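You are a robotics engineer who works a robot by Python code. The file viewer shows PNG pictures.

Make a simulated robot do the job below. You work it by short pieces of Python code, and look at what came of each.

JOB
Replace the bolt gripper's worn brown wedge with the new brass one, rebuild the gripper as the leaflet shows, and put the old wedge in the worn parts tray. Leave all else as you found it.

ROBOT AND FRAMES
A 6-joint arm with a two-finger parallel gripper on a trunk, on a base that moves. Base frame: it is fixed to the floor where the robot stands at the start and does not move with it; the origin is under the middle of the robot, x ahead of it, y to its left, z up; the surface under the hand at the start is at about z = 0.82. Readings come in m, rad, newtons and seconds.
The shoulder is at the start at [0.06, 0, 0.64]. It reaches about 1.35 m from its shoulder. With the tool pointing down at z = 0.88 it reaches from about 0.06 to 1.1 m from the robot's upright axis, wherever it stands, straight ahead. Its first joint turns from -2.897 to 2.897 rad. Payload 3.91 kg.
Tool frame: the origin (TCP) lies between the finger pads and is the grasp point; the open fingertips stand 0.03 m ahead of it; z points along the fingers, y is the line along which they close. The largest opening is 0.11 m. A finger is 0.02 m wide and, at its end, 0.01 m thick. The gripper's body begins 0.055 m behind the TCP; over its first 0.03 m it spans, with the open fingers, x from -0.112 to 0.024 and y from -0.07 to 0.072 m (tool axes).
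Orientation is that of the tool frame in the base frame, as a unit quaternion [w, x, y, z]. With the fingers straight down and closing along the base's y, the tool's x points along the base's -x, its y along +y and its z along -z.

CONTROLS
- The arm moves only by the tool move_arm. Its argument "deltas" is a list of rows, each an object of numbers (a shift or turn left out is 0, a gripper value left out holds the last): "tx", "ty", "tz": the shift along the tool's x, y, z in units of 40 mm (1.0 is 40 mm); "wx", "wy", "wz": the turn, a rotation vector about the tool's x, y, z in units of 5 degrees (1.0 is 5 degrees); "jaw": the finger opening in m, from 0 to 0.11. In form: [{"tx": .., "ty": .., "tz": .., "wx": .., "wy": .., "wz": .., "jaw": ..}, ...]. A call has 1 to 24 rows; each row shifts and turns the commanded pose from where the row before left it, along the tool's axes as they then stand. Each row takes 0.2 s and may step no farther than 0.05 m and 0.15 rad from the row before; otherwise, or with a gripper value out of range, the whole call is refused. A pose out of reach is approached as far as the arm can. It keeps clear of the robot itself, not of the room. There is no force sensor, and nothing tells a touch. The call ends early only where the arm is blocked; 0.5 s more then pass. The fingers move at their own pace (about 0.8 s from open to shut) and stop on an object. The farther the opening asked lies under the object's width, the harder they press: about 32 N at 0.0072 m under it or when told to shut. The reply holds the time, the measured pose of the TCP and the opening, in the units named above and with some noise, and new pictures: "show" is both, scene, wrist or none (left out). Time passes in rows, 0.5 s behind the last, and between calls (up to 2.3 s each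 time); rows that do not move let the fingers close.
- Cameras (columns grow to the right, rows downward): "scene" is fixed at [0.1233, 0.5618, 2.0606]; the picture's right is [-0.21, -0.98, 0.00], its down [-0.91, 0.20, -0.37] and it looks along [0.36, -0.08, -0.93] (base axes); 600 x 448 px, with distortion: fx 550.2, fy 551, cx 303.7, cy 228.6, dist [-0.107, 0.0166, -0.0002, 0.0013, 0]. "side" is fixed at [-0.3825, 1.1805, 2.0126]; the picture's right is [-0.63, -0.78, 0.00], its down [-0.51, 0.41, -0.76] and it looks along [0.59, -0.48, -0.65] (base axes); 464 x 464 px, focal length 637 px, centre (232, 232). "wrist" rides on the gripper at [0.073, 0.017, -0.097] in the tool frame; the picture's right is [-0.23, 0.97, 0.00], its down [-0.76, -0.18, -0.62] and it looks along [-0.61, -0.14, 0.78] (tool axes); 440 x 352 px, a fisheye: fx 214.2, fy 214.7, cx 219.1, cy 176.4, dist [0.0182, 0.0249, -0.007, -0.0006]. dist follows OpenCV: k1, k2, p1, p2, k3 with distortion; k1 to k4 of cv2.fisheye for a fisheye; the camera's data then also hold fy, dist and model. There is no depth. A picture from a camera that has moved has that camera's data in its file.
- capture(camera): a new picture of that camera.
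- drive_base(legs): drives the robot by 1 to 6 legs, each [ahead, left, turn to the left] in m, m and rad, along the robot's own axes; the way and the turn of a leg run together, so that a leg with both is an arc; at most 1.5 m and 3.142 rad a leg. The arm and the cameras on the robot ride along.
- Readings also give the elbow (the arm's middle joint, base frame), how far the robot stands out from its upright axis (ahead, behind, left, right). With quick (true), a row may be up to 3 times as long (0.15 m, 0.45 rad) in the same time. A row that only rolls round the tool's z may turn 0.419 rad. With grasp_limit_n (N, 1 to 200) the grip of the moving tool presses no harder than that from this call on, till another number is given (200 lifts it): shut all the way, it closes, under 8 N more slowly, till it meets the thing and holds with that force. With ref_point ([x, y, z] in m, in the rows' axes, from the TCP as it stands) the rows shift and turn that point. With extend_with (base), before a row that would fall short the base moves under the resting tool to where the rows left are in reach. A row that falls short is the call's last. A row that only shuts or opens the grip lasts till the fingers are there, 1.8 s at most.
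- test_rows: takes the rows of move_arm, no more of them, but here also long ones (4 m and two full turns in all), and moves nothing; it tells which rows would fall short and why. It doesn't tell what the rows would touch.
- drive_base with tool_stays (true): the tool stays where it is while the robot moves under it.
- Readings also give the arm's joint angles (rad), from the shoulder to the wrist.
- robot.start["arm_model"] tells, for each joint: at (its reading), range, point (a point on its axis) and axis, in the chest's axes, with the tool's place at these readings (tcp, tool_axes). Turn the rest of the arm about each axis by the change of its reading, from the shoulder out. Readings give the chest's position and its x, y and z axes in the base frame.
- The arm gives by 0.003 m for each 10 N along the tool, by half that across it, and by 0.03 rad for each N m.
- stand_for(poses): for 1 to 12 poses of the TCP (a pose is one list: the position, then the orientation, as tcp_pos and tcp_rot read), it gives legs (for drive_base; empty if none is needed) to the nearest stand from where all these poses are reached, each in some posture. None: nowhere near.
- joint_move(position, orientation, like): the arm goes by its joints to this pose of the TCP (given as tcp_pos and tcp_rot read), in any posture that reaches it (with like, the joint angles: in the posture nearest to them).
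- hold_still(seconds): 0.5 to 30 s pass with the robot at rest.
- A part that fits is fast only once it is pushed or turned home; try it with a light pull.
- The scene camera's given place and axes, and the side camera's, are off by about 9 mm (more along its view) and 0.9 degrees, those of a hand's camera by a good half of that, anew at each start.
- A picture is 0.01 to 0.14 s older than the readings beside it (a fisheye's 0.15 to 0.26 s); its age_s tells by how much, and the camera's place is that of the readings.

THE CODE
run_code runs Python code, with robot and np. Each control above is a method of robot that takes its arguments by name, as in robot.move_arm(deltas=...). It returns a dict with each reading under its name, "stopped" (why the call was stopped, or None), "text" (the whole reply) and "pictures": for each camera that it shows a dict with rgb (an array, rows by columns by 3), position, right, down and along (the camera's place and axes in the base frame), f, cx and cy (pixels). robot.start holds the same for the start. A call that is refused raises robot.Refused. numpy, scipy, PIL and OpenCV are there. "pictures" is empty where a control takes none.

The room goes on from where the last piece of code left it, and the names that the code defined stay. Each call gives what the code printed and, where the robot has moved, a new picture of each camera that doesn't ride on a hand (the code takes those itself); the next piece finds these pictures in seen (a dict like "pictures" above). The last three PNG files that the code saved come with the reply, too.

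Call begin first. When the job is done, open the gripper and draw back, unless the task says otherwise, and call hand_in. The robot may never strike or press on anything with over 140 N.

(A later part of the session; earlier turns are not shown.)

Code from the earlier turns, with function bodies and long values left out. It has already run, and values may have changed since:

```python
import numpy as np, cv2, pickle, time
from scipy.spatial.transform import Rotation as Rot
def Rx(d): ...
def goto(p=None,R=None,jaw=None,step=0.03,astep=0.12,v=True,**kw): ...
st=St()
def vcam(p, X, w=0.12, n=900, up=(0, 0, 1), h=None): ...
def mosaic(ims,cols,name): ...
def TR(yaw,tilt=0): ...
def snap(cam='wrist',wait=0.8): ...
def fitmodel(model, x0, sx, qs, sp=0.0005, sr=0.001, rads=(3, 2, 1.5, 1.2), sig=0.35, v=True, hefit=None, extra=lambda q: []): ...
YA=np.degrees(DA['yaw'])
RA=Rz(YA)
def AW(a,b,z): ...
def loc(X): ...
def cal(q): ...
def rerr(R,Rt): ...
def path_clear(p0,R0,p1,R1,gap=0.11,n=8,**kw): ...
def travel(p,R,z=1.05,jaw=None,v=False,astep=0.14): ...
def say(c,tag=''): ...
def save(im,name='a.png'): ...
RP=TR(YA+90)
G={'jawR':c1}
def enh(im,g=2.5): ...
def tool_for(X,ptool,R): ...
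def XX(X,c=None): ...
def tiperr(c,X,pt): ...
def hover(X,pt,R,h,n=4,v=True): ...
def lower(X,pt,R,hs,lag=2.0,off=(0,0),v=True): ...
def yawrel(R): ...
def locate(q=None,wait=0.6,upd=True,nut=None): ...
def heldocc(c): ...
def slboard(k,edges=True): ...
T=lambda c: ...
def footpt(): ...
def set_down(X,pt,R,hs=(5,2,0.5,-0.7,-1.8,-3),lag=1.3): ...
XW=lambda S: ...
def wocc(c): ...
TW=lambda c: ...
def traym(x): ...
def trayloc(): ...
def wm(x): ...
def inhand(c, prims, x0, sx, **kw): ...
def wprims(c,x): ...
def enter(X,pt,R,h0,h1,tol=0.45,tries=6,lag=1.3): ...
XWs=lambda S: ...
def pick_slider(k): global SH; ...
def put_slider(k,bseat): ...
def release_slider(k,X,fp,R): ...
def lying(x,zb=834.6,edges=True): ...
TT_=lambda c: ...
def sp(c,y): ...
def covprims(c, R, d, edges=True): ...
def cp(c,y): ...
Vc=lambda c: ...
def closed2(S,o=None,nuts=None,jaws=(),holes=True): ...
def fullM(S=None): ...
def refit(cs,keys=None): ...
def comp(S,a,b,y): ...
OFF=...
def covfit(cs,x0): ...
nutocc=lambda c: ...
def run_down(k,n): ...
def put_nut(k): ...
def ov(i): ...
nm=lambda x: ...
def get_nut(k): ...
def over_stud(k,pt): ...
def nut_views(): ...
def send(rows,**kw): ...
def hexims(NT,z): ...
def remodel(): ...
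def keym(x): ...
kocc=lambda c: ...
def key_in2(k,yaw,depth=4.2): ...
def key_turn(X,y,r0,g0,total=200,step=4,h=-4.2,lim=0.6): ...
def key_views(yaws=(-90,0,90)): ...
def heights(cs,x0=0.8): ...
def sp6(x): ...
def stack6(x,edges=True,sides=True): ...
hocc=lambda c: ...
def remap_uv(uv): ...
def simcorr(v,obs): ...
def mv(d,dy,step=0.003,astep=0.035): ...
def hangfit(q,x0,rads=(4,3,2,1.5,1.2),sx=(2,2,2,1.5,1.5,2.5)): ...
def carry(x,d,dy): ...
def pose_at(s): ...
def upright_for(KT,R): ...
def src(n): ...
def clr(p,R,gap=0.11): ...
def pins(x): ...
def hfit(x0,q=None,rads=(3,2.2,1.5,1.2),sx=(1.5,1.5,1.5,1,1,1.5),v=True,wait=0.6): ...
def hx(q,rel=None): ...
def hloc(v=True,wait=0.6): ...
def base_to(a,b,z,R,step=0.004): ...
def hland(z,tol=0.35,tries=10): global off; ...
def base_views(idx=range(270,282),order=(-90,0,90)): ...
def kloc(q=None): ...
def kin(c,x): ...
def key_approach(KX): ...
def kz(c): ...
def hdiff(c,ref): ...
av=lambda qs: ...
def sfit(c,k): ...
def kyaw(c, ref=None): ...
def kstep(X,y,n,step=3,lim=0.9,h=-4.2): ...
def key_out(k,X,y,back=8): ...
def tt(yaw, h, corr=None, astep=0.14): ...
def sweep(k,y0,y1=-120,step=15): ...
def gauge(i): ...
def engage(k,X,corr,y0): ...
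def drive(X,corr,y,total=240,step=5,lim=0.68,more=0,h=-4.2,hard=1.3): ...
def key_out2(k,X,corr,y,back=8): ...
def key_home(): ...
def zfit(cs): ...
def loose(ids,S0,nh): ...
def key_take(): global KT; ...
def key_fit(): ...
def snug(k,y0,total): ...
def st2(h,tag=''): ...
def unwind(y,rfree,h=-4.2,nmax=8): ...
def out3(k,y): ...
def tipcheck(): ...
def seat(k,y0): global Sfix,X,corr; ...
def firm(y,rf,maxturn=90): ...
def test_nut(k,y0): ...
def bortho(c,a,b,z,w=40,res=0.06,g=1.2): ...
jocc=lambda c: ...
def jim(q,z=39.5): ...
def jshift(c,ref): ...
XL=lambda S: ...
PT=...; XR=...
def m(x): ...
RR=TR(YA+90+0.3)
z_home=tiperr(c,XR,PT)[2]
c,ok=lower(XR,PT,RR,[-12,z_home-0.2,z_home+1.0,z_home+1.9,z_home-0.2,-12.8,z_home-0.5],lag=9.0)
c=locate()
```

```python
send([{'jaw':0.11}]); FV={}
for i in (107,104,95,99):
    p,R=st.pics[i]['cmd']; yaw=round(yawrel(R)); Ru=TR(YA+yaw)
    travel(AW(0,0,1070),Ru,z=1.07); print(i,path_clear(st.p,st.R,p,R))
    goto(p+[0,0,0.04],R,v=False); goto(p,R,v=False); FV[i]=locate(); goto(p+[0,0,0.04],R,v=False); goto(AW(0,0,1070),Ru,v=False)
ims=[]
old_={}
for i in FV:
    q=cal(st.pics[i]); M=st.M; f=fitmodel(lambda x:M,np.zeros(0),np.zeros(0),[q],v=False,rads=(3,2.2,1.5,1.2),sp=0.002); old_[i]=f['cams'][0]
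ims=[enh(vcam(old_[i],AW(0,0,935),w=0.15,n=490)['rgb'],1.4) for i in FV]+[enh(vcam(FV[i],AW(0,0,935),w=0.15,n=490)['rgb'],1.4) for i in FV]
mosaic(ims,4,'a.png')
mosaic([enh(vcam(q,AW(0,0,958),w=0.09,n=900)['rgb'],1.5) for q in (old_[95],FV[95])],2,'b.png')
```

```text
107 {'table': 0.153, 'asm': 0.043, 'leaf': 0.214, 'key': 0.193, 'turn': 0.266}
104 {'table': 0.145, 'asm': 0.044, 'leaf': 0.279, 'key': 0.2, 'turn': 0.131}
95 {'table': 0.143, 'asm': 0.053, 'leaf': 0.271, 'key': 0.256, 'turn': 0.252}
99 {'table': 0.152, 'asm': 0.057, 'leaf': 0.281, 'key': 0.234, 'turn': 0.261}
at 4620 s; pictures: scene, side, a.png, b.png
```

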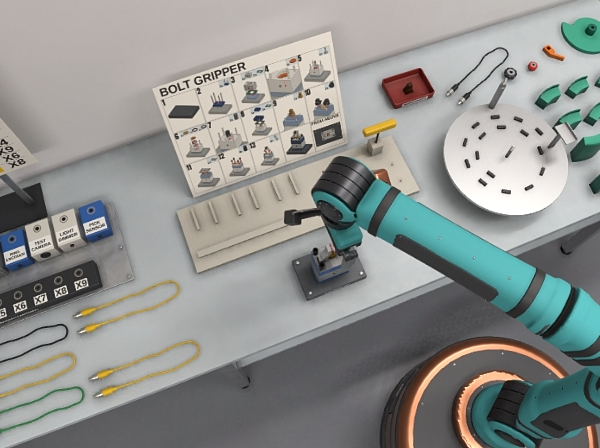

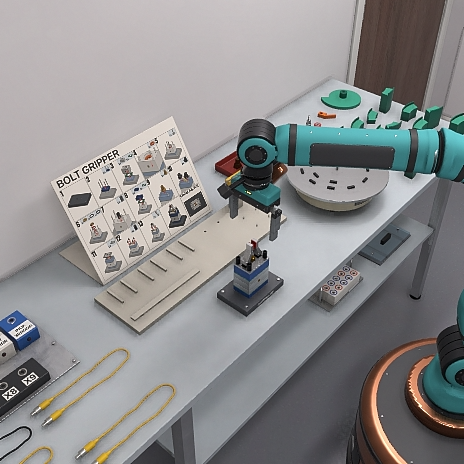

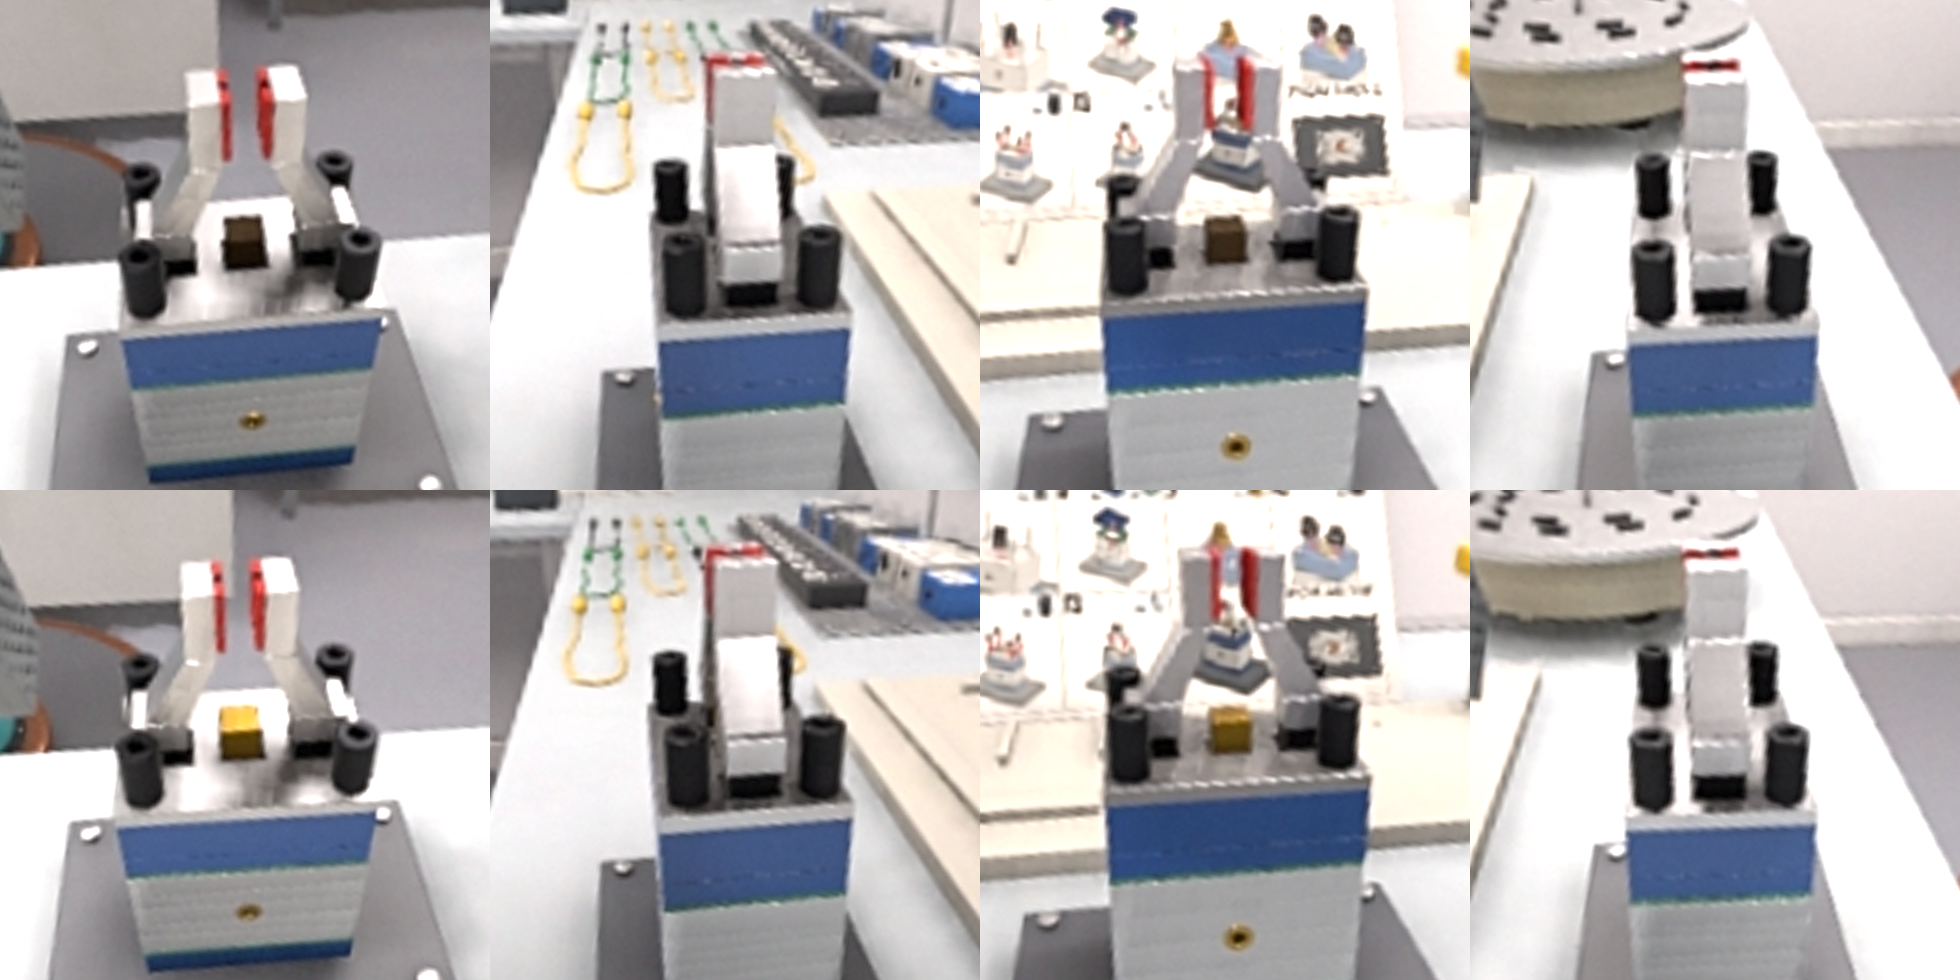

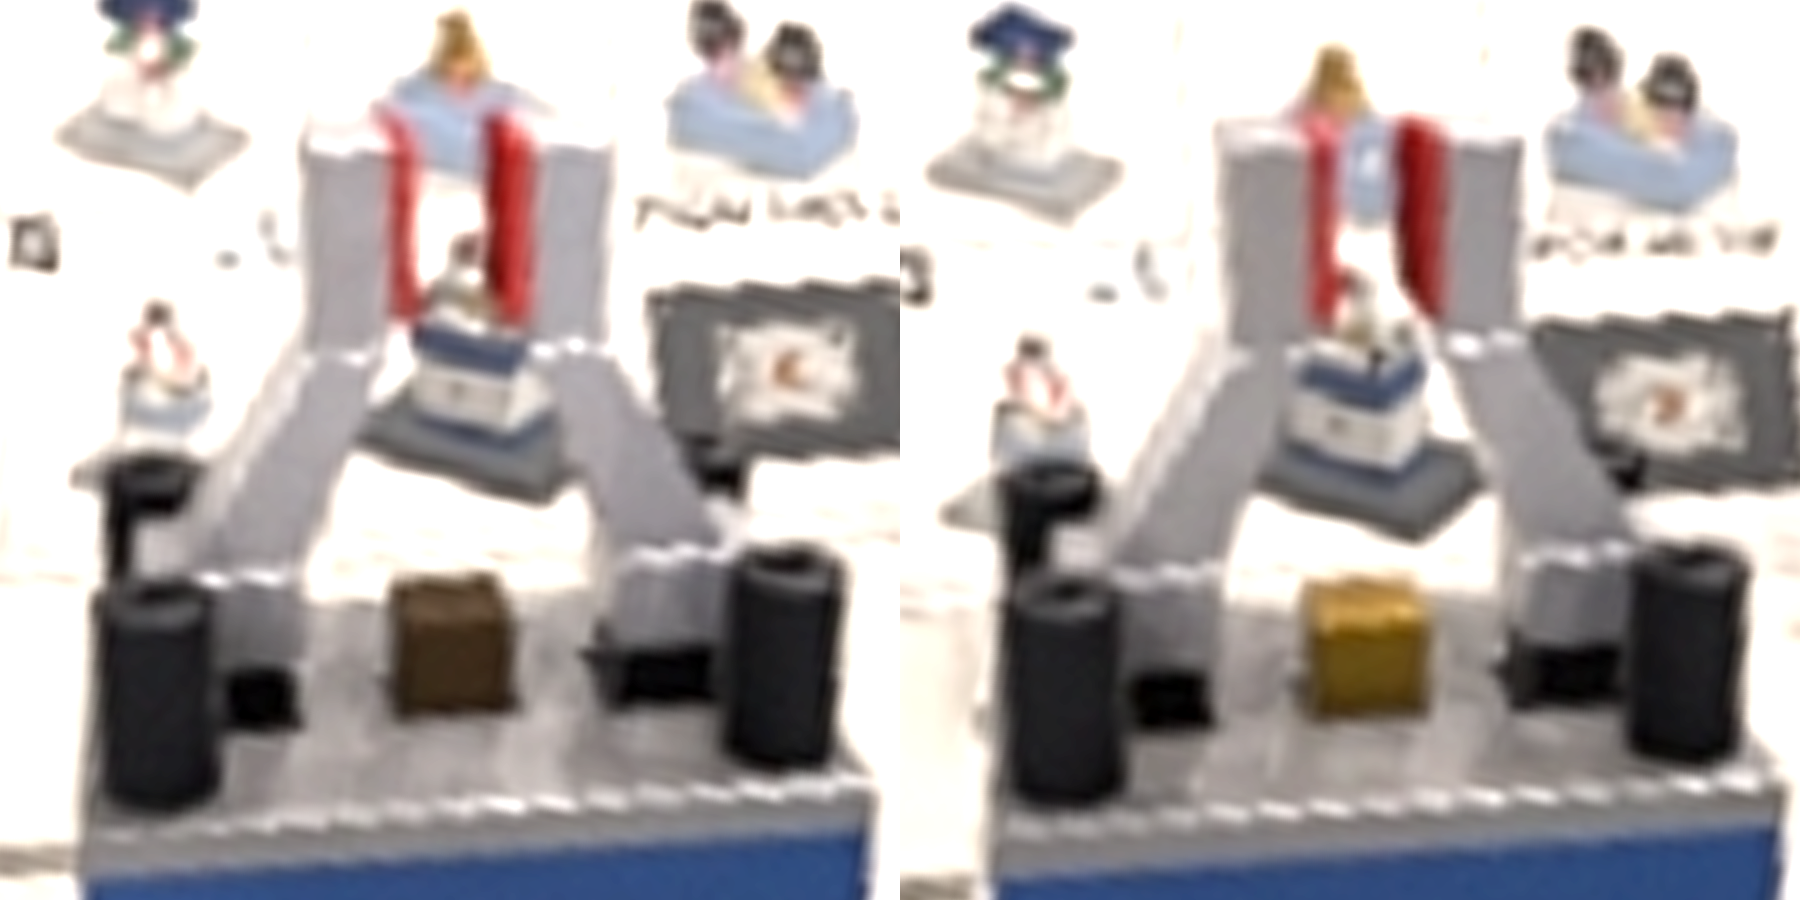

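```python
travel(AW(330,-370,1030),RP,z=1.09); ct=cal(snap())
save(enh(vcam(ct,AW(393,-396,835),w=0.2,n=700)['rgb'],1.2),'b.png')
s0=robot.start; print([k for k in s0 if k!='pictures'])
p0=np.array(s0['tcp_pos']); w,x_,y_,z_=s0['tcp_rot']; R0=Rot.from_quat([x_,y_,z_,w]).as_matrix(); print(loc(p0),yawrel(R0),np.degrees(np.arccos(-R0[2,2])),p0)
```

```text
['stopped', 'text', 'time_s', 'tcp_pos', 'tcp_rot', 'finger_gap', 'joint angles', 'elbow', 'robot x, y, heading', 'stands out', 'chest position', 'chest axes', 'arm_model']
[  13.25 -117.68 1095.1 ] -9.549468654168038 0.16205674783793844 [0.5133 0.298  1.0951]
at 4627 s; pictures: scene, side, b.png
```

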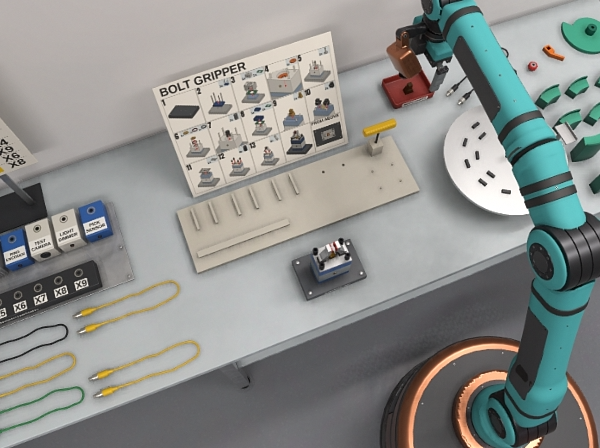

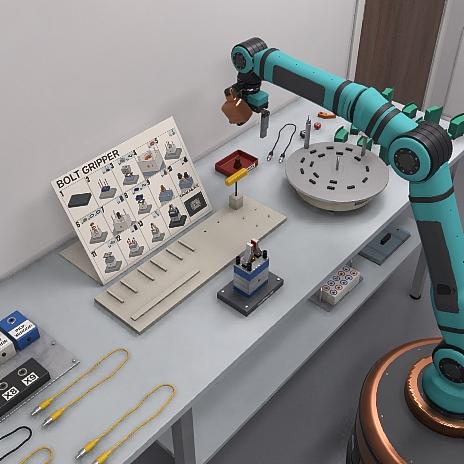

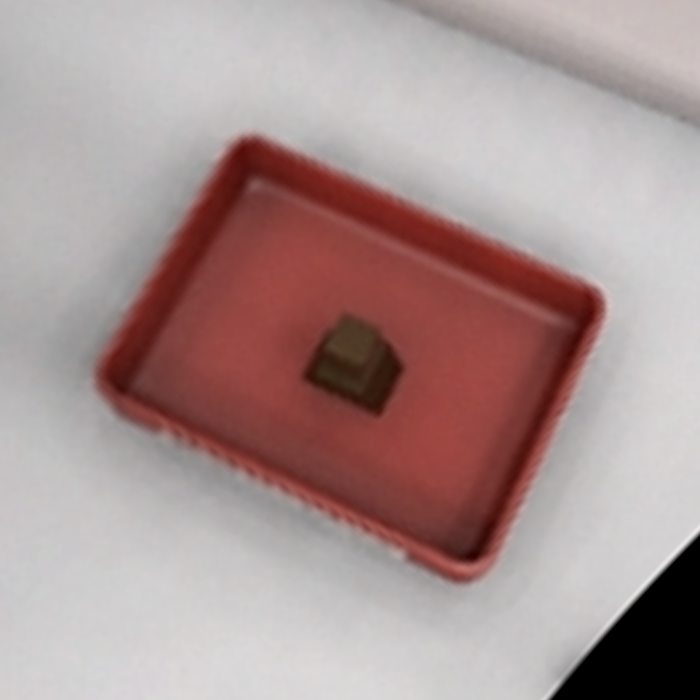

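```python
travel(p0,TR(YA-9.55),z=1.10,jaw=0.11); robot.hold_still(seconds=2.0)
ims=[]
for cam in ('scene','side'):
    a=s0['pictures'][cam]['rgb']; b=robot.capture(camera=cam)['pictures'][cam]['rgb']
    g=a.astype(float).mean((0,1))/b.astype(float).mean((0,1))
    d=np.abs(cv2.GaussianBlur(a.astype(np.float32),(0,0),1)-cv2.GaussianBlur((b*g).astype(np.float32),(0,0),1)).max(2)
    D=np.repeat(np.clip(d*4,0,255).astype(np.uint8)[...,None],3,2)
    mosaic([a,b,D],3,cam+'_cmp.png')
print(st.last['text'][:300])
```

```text
time_s: 4631.0
tcp_pos: [0.5106, 0.3003, 1.0918]
tcp_rot: [0.008, 0.0, 1.0, 0.002]
finger_gap: 0.1096
joint angles: [-0.59, -0.096, 0.0, 1.632, -0.003, 1.587, 0.59]
elbow: [0.0509, -0.0056, 1.233]
joints allow a turn about the tool's z of: [2.269, -3.491]
robot x, y, heading: [0.0035, -0.0034, 0.0]
at 4633 s; pictures: scene, side, scene_cmp.png, side_cmp.png
```

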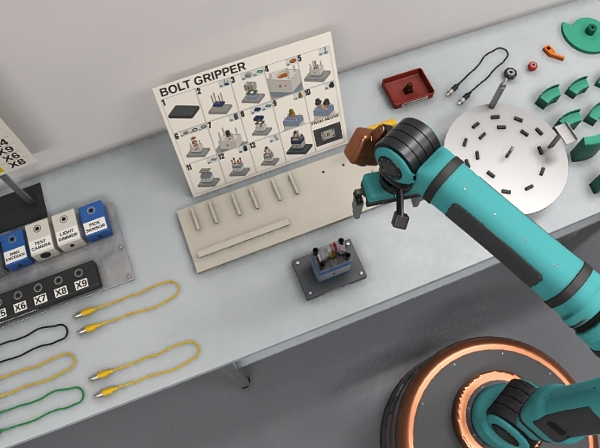

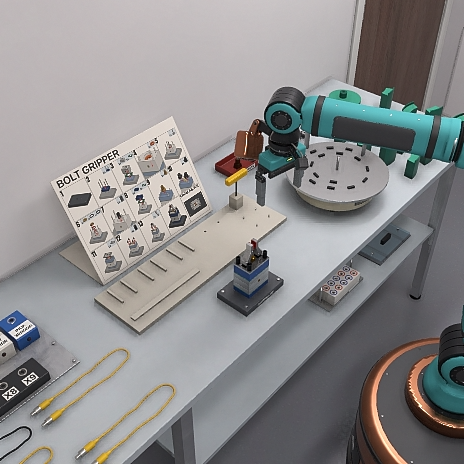

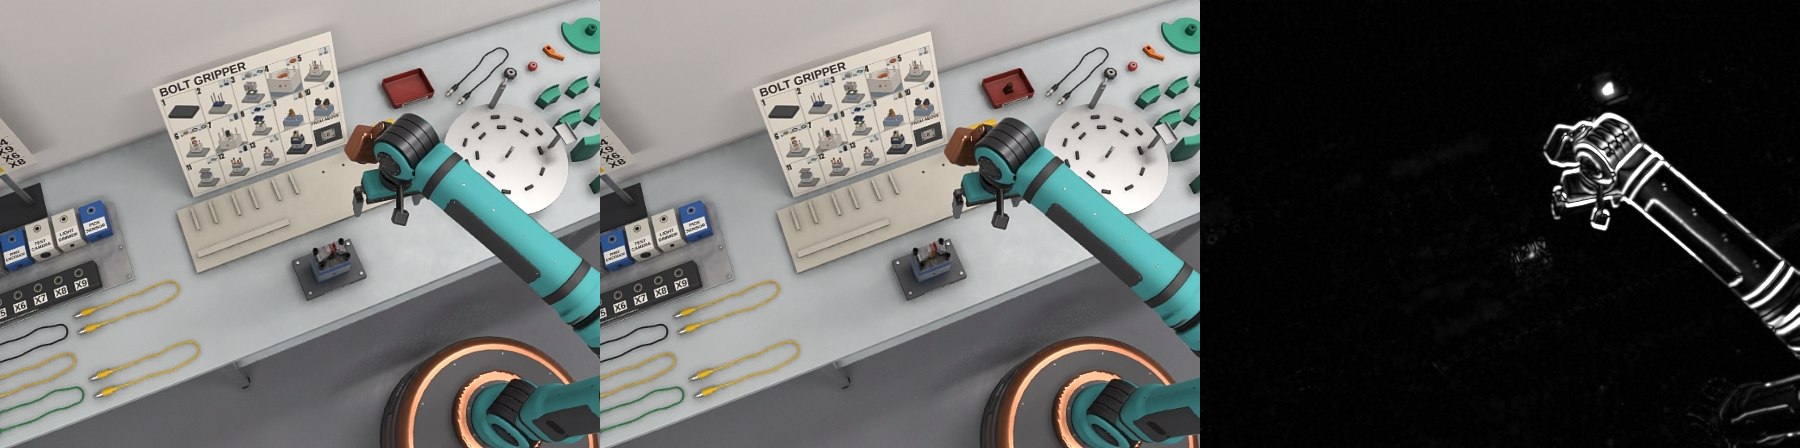

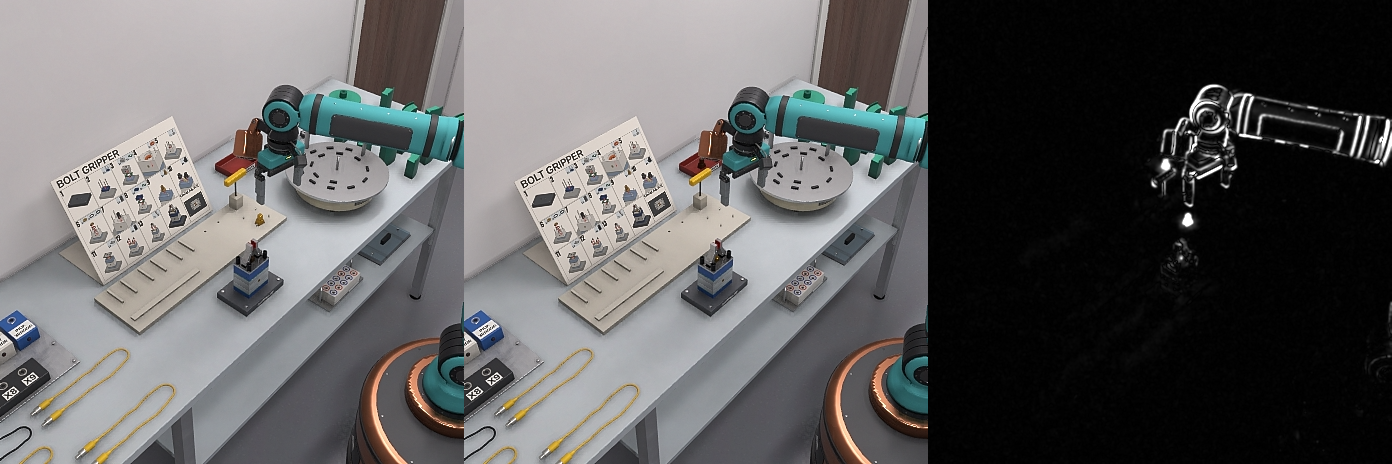

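Request:
hand_in()

```text
Handed in.
```

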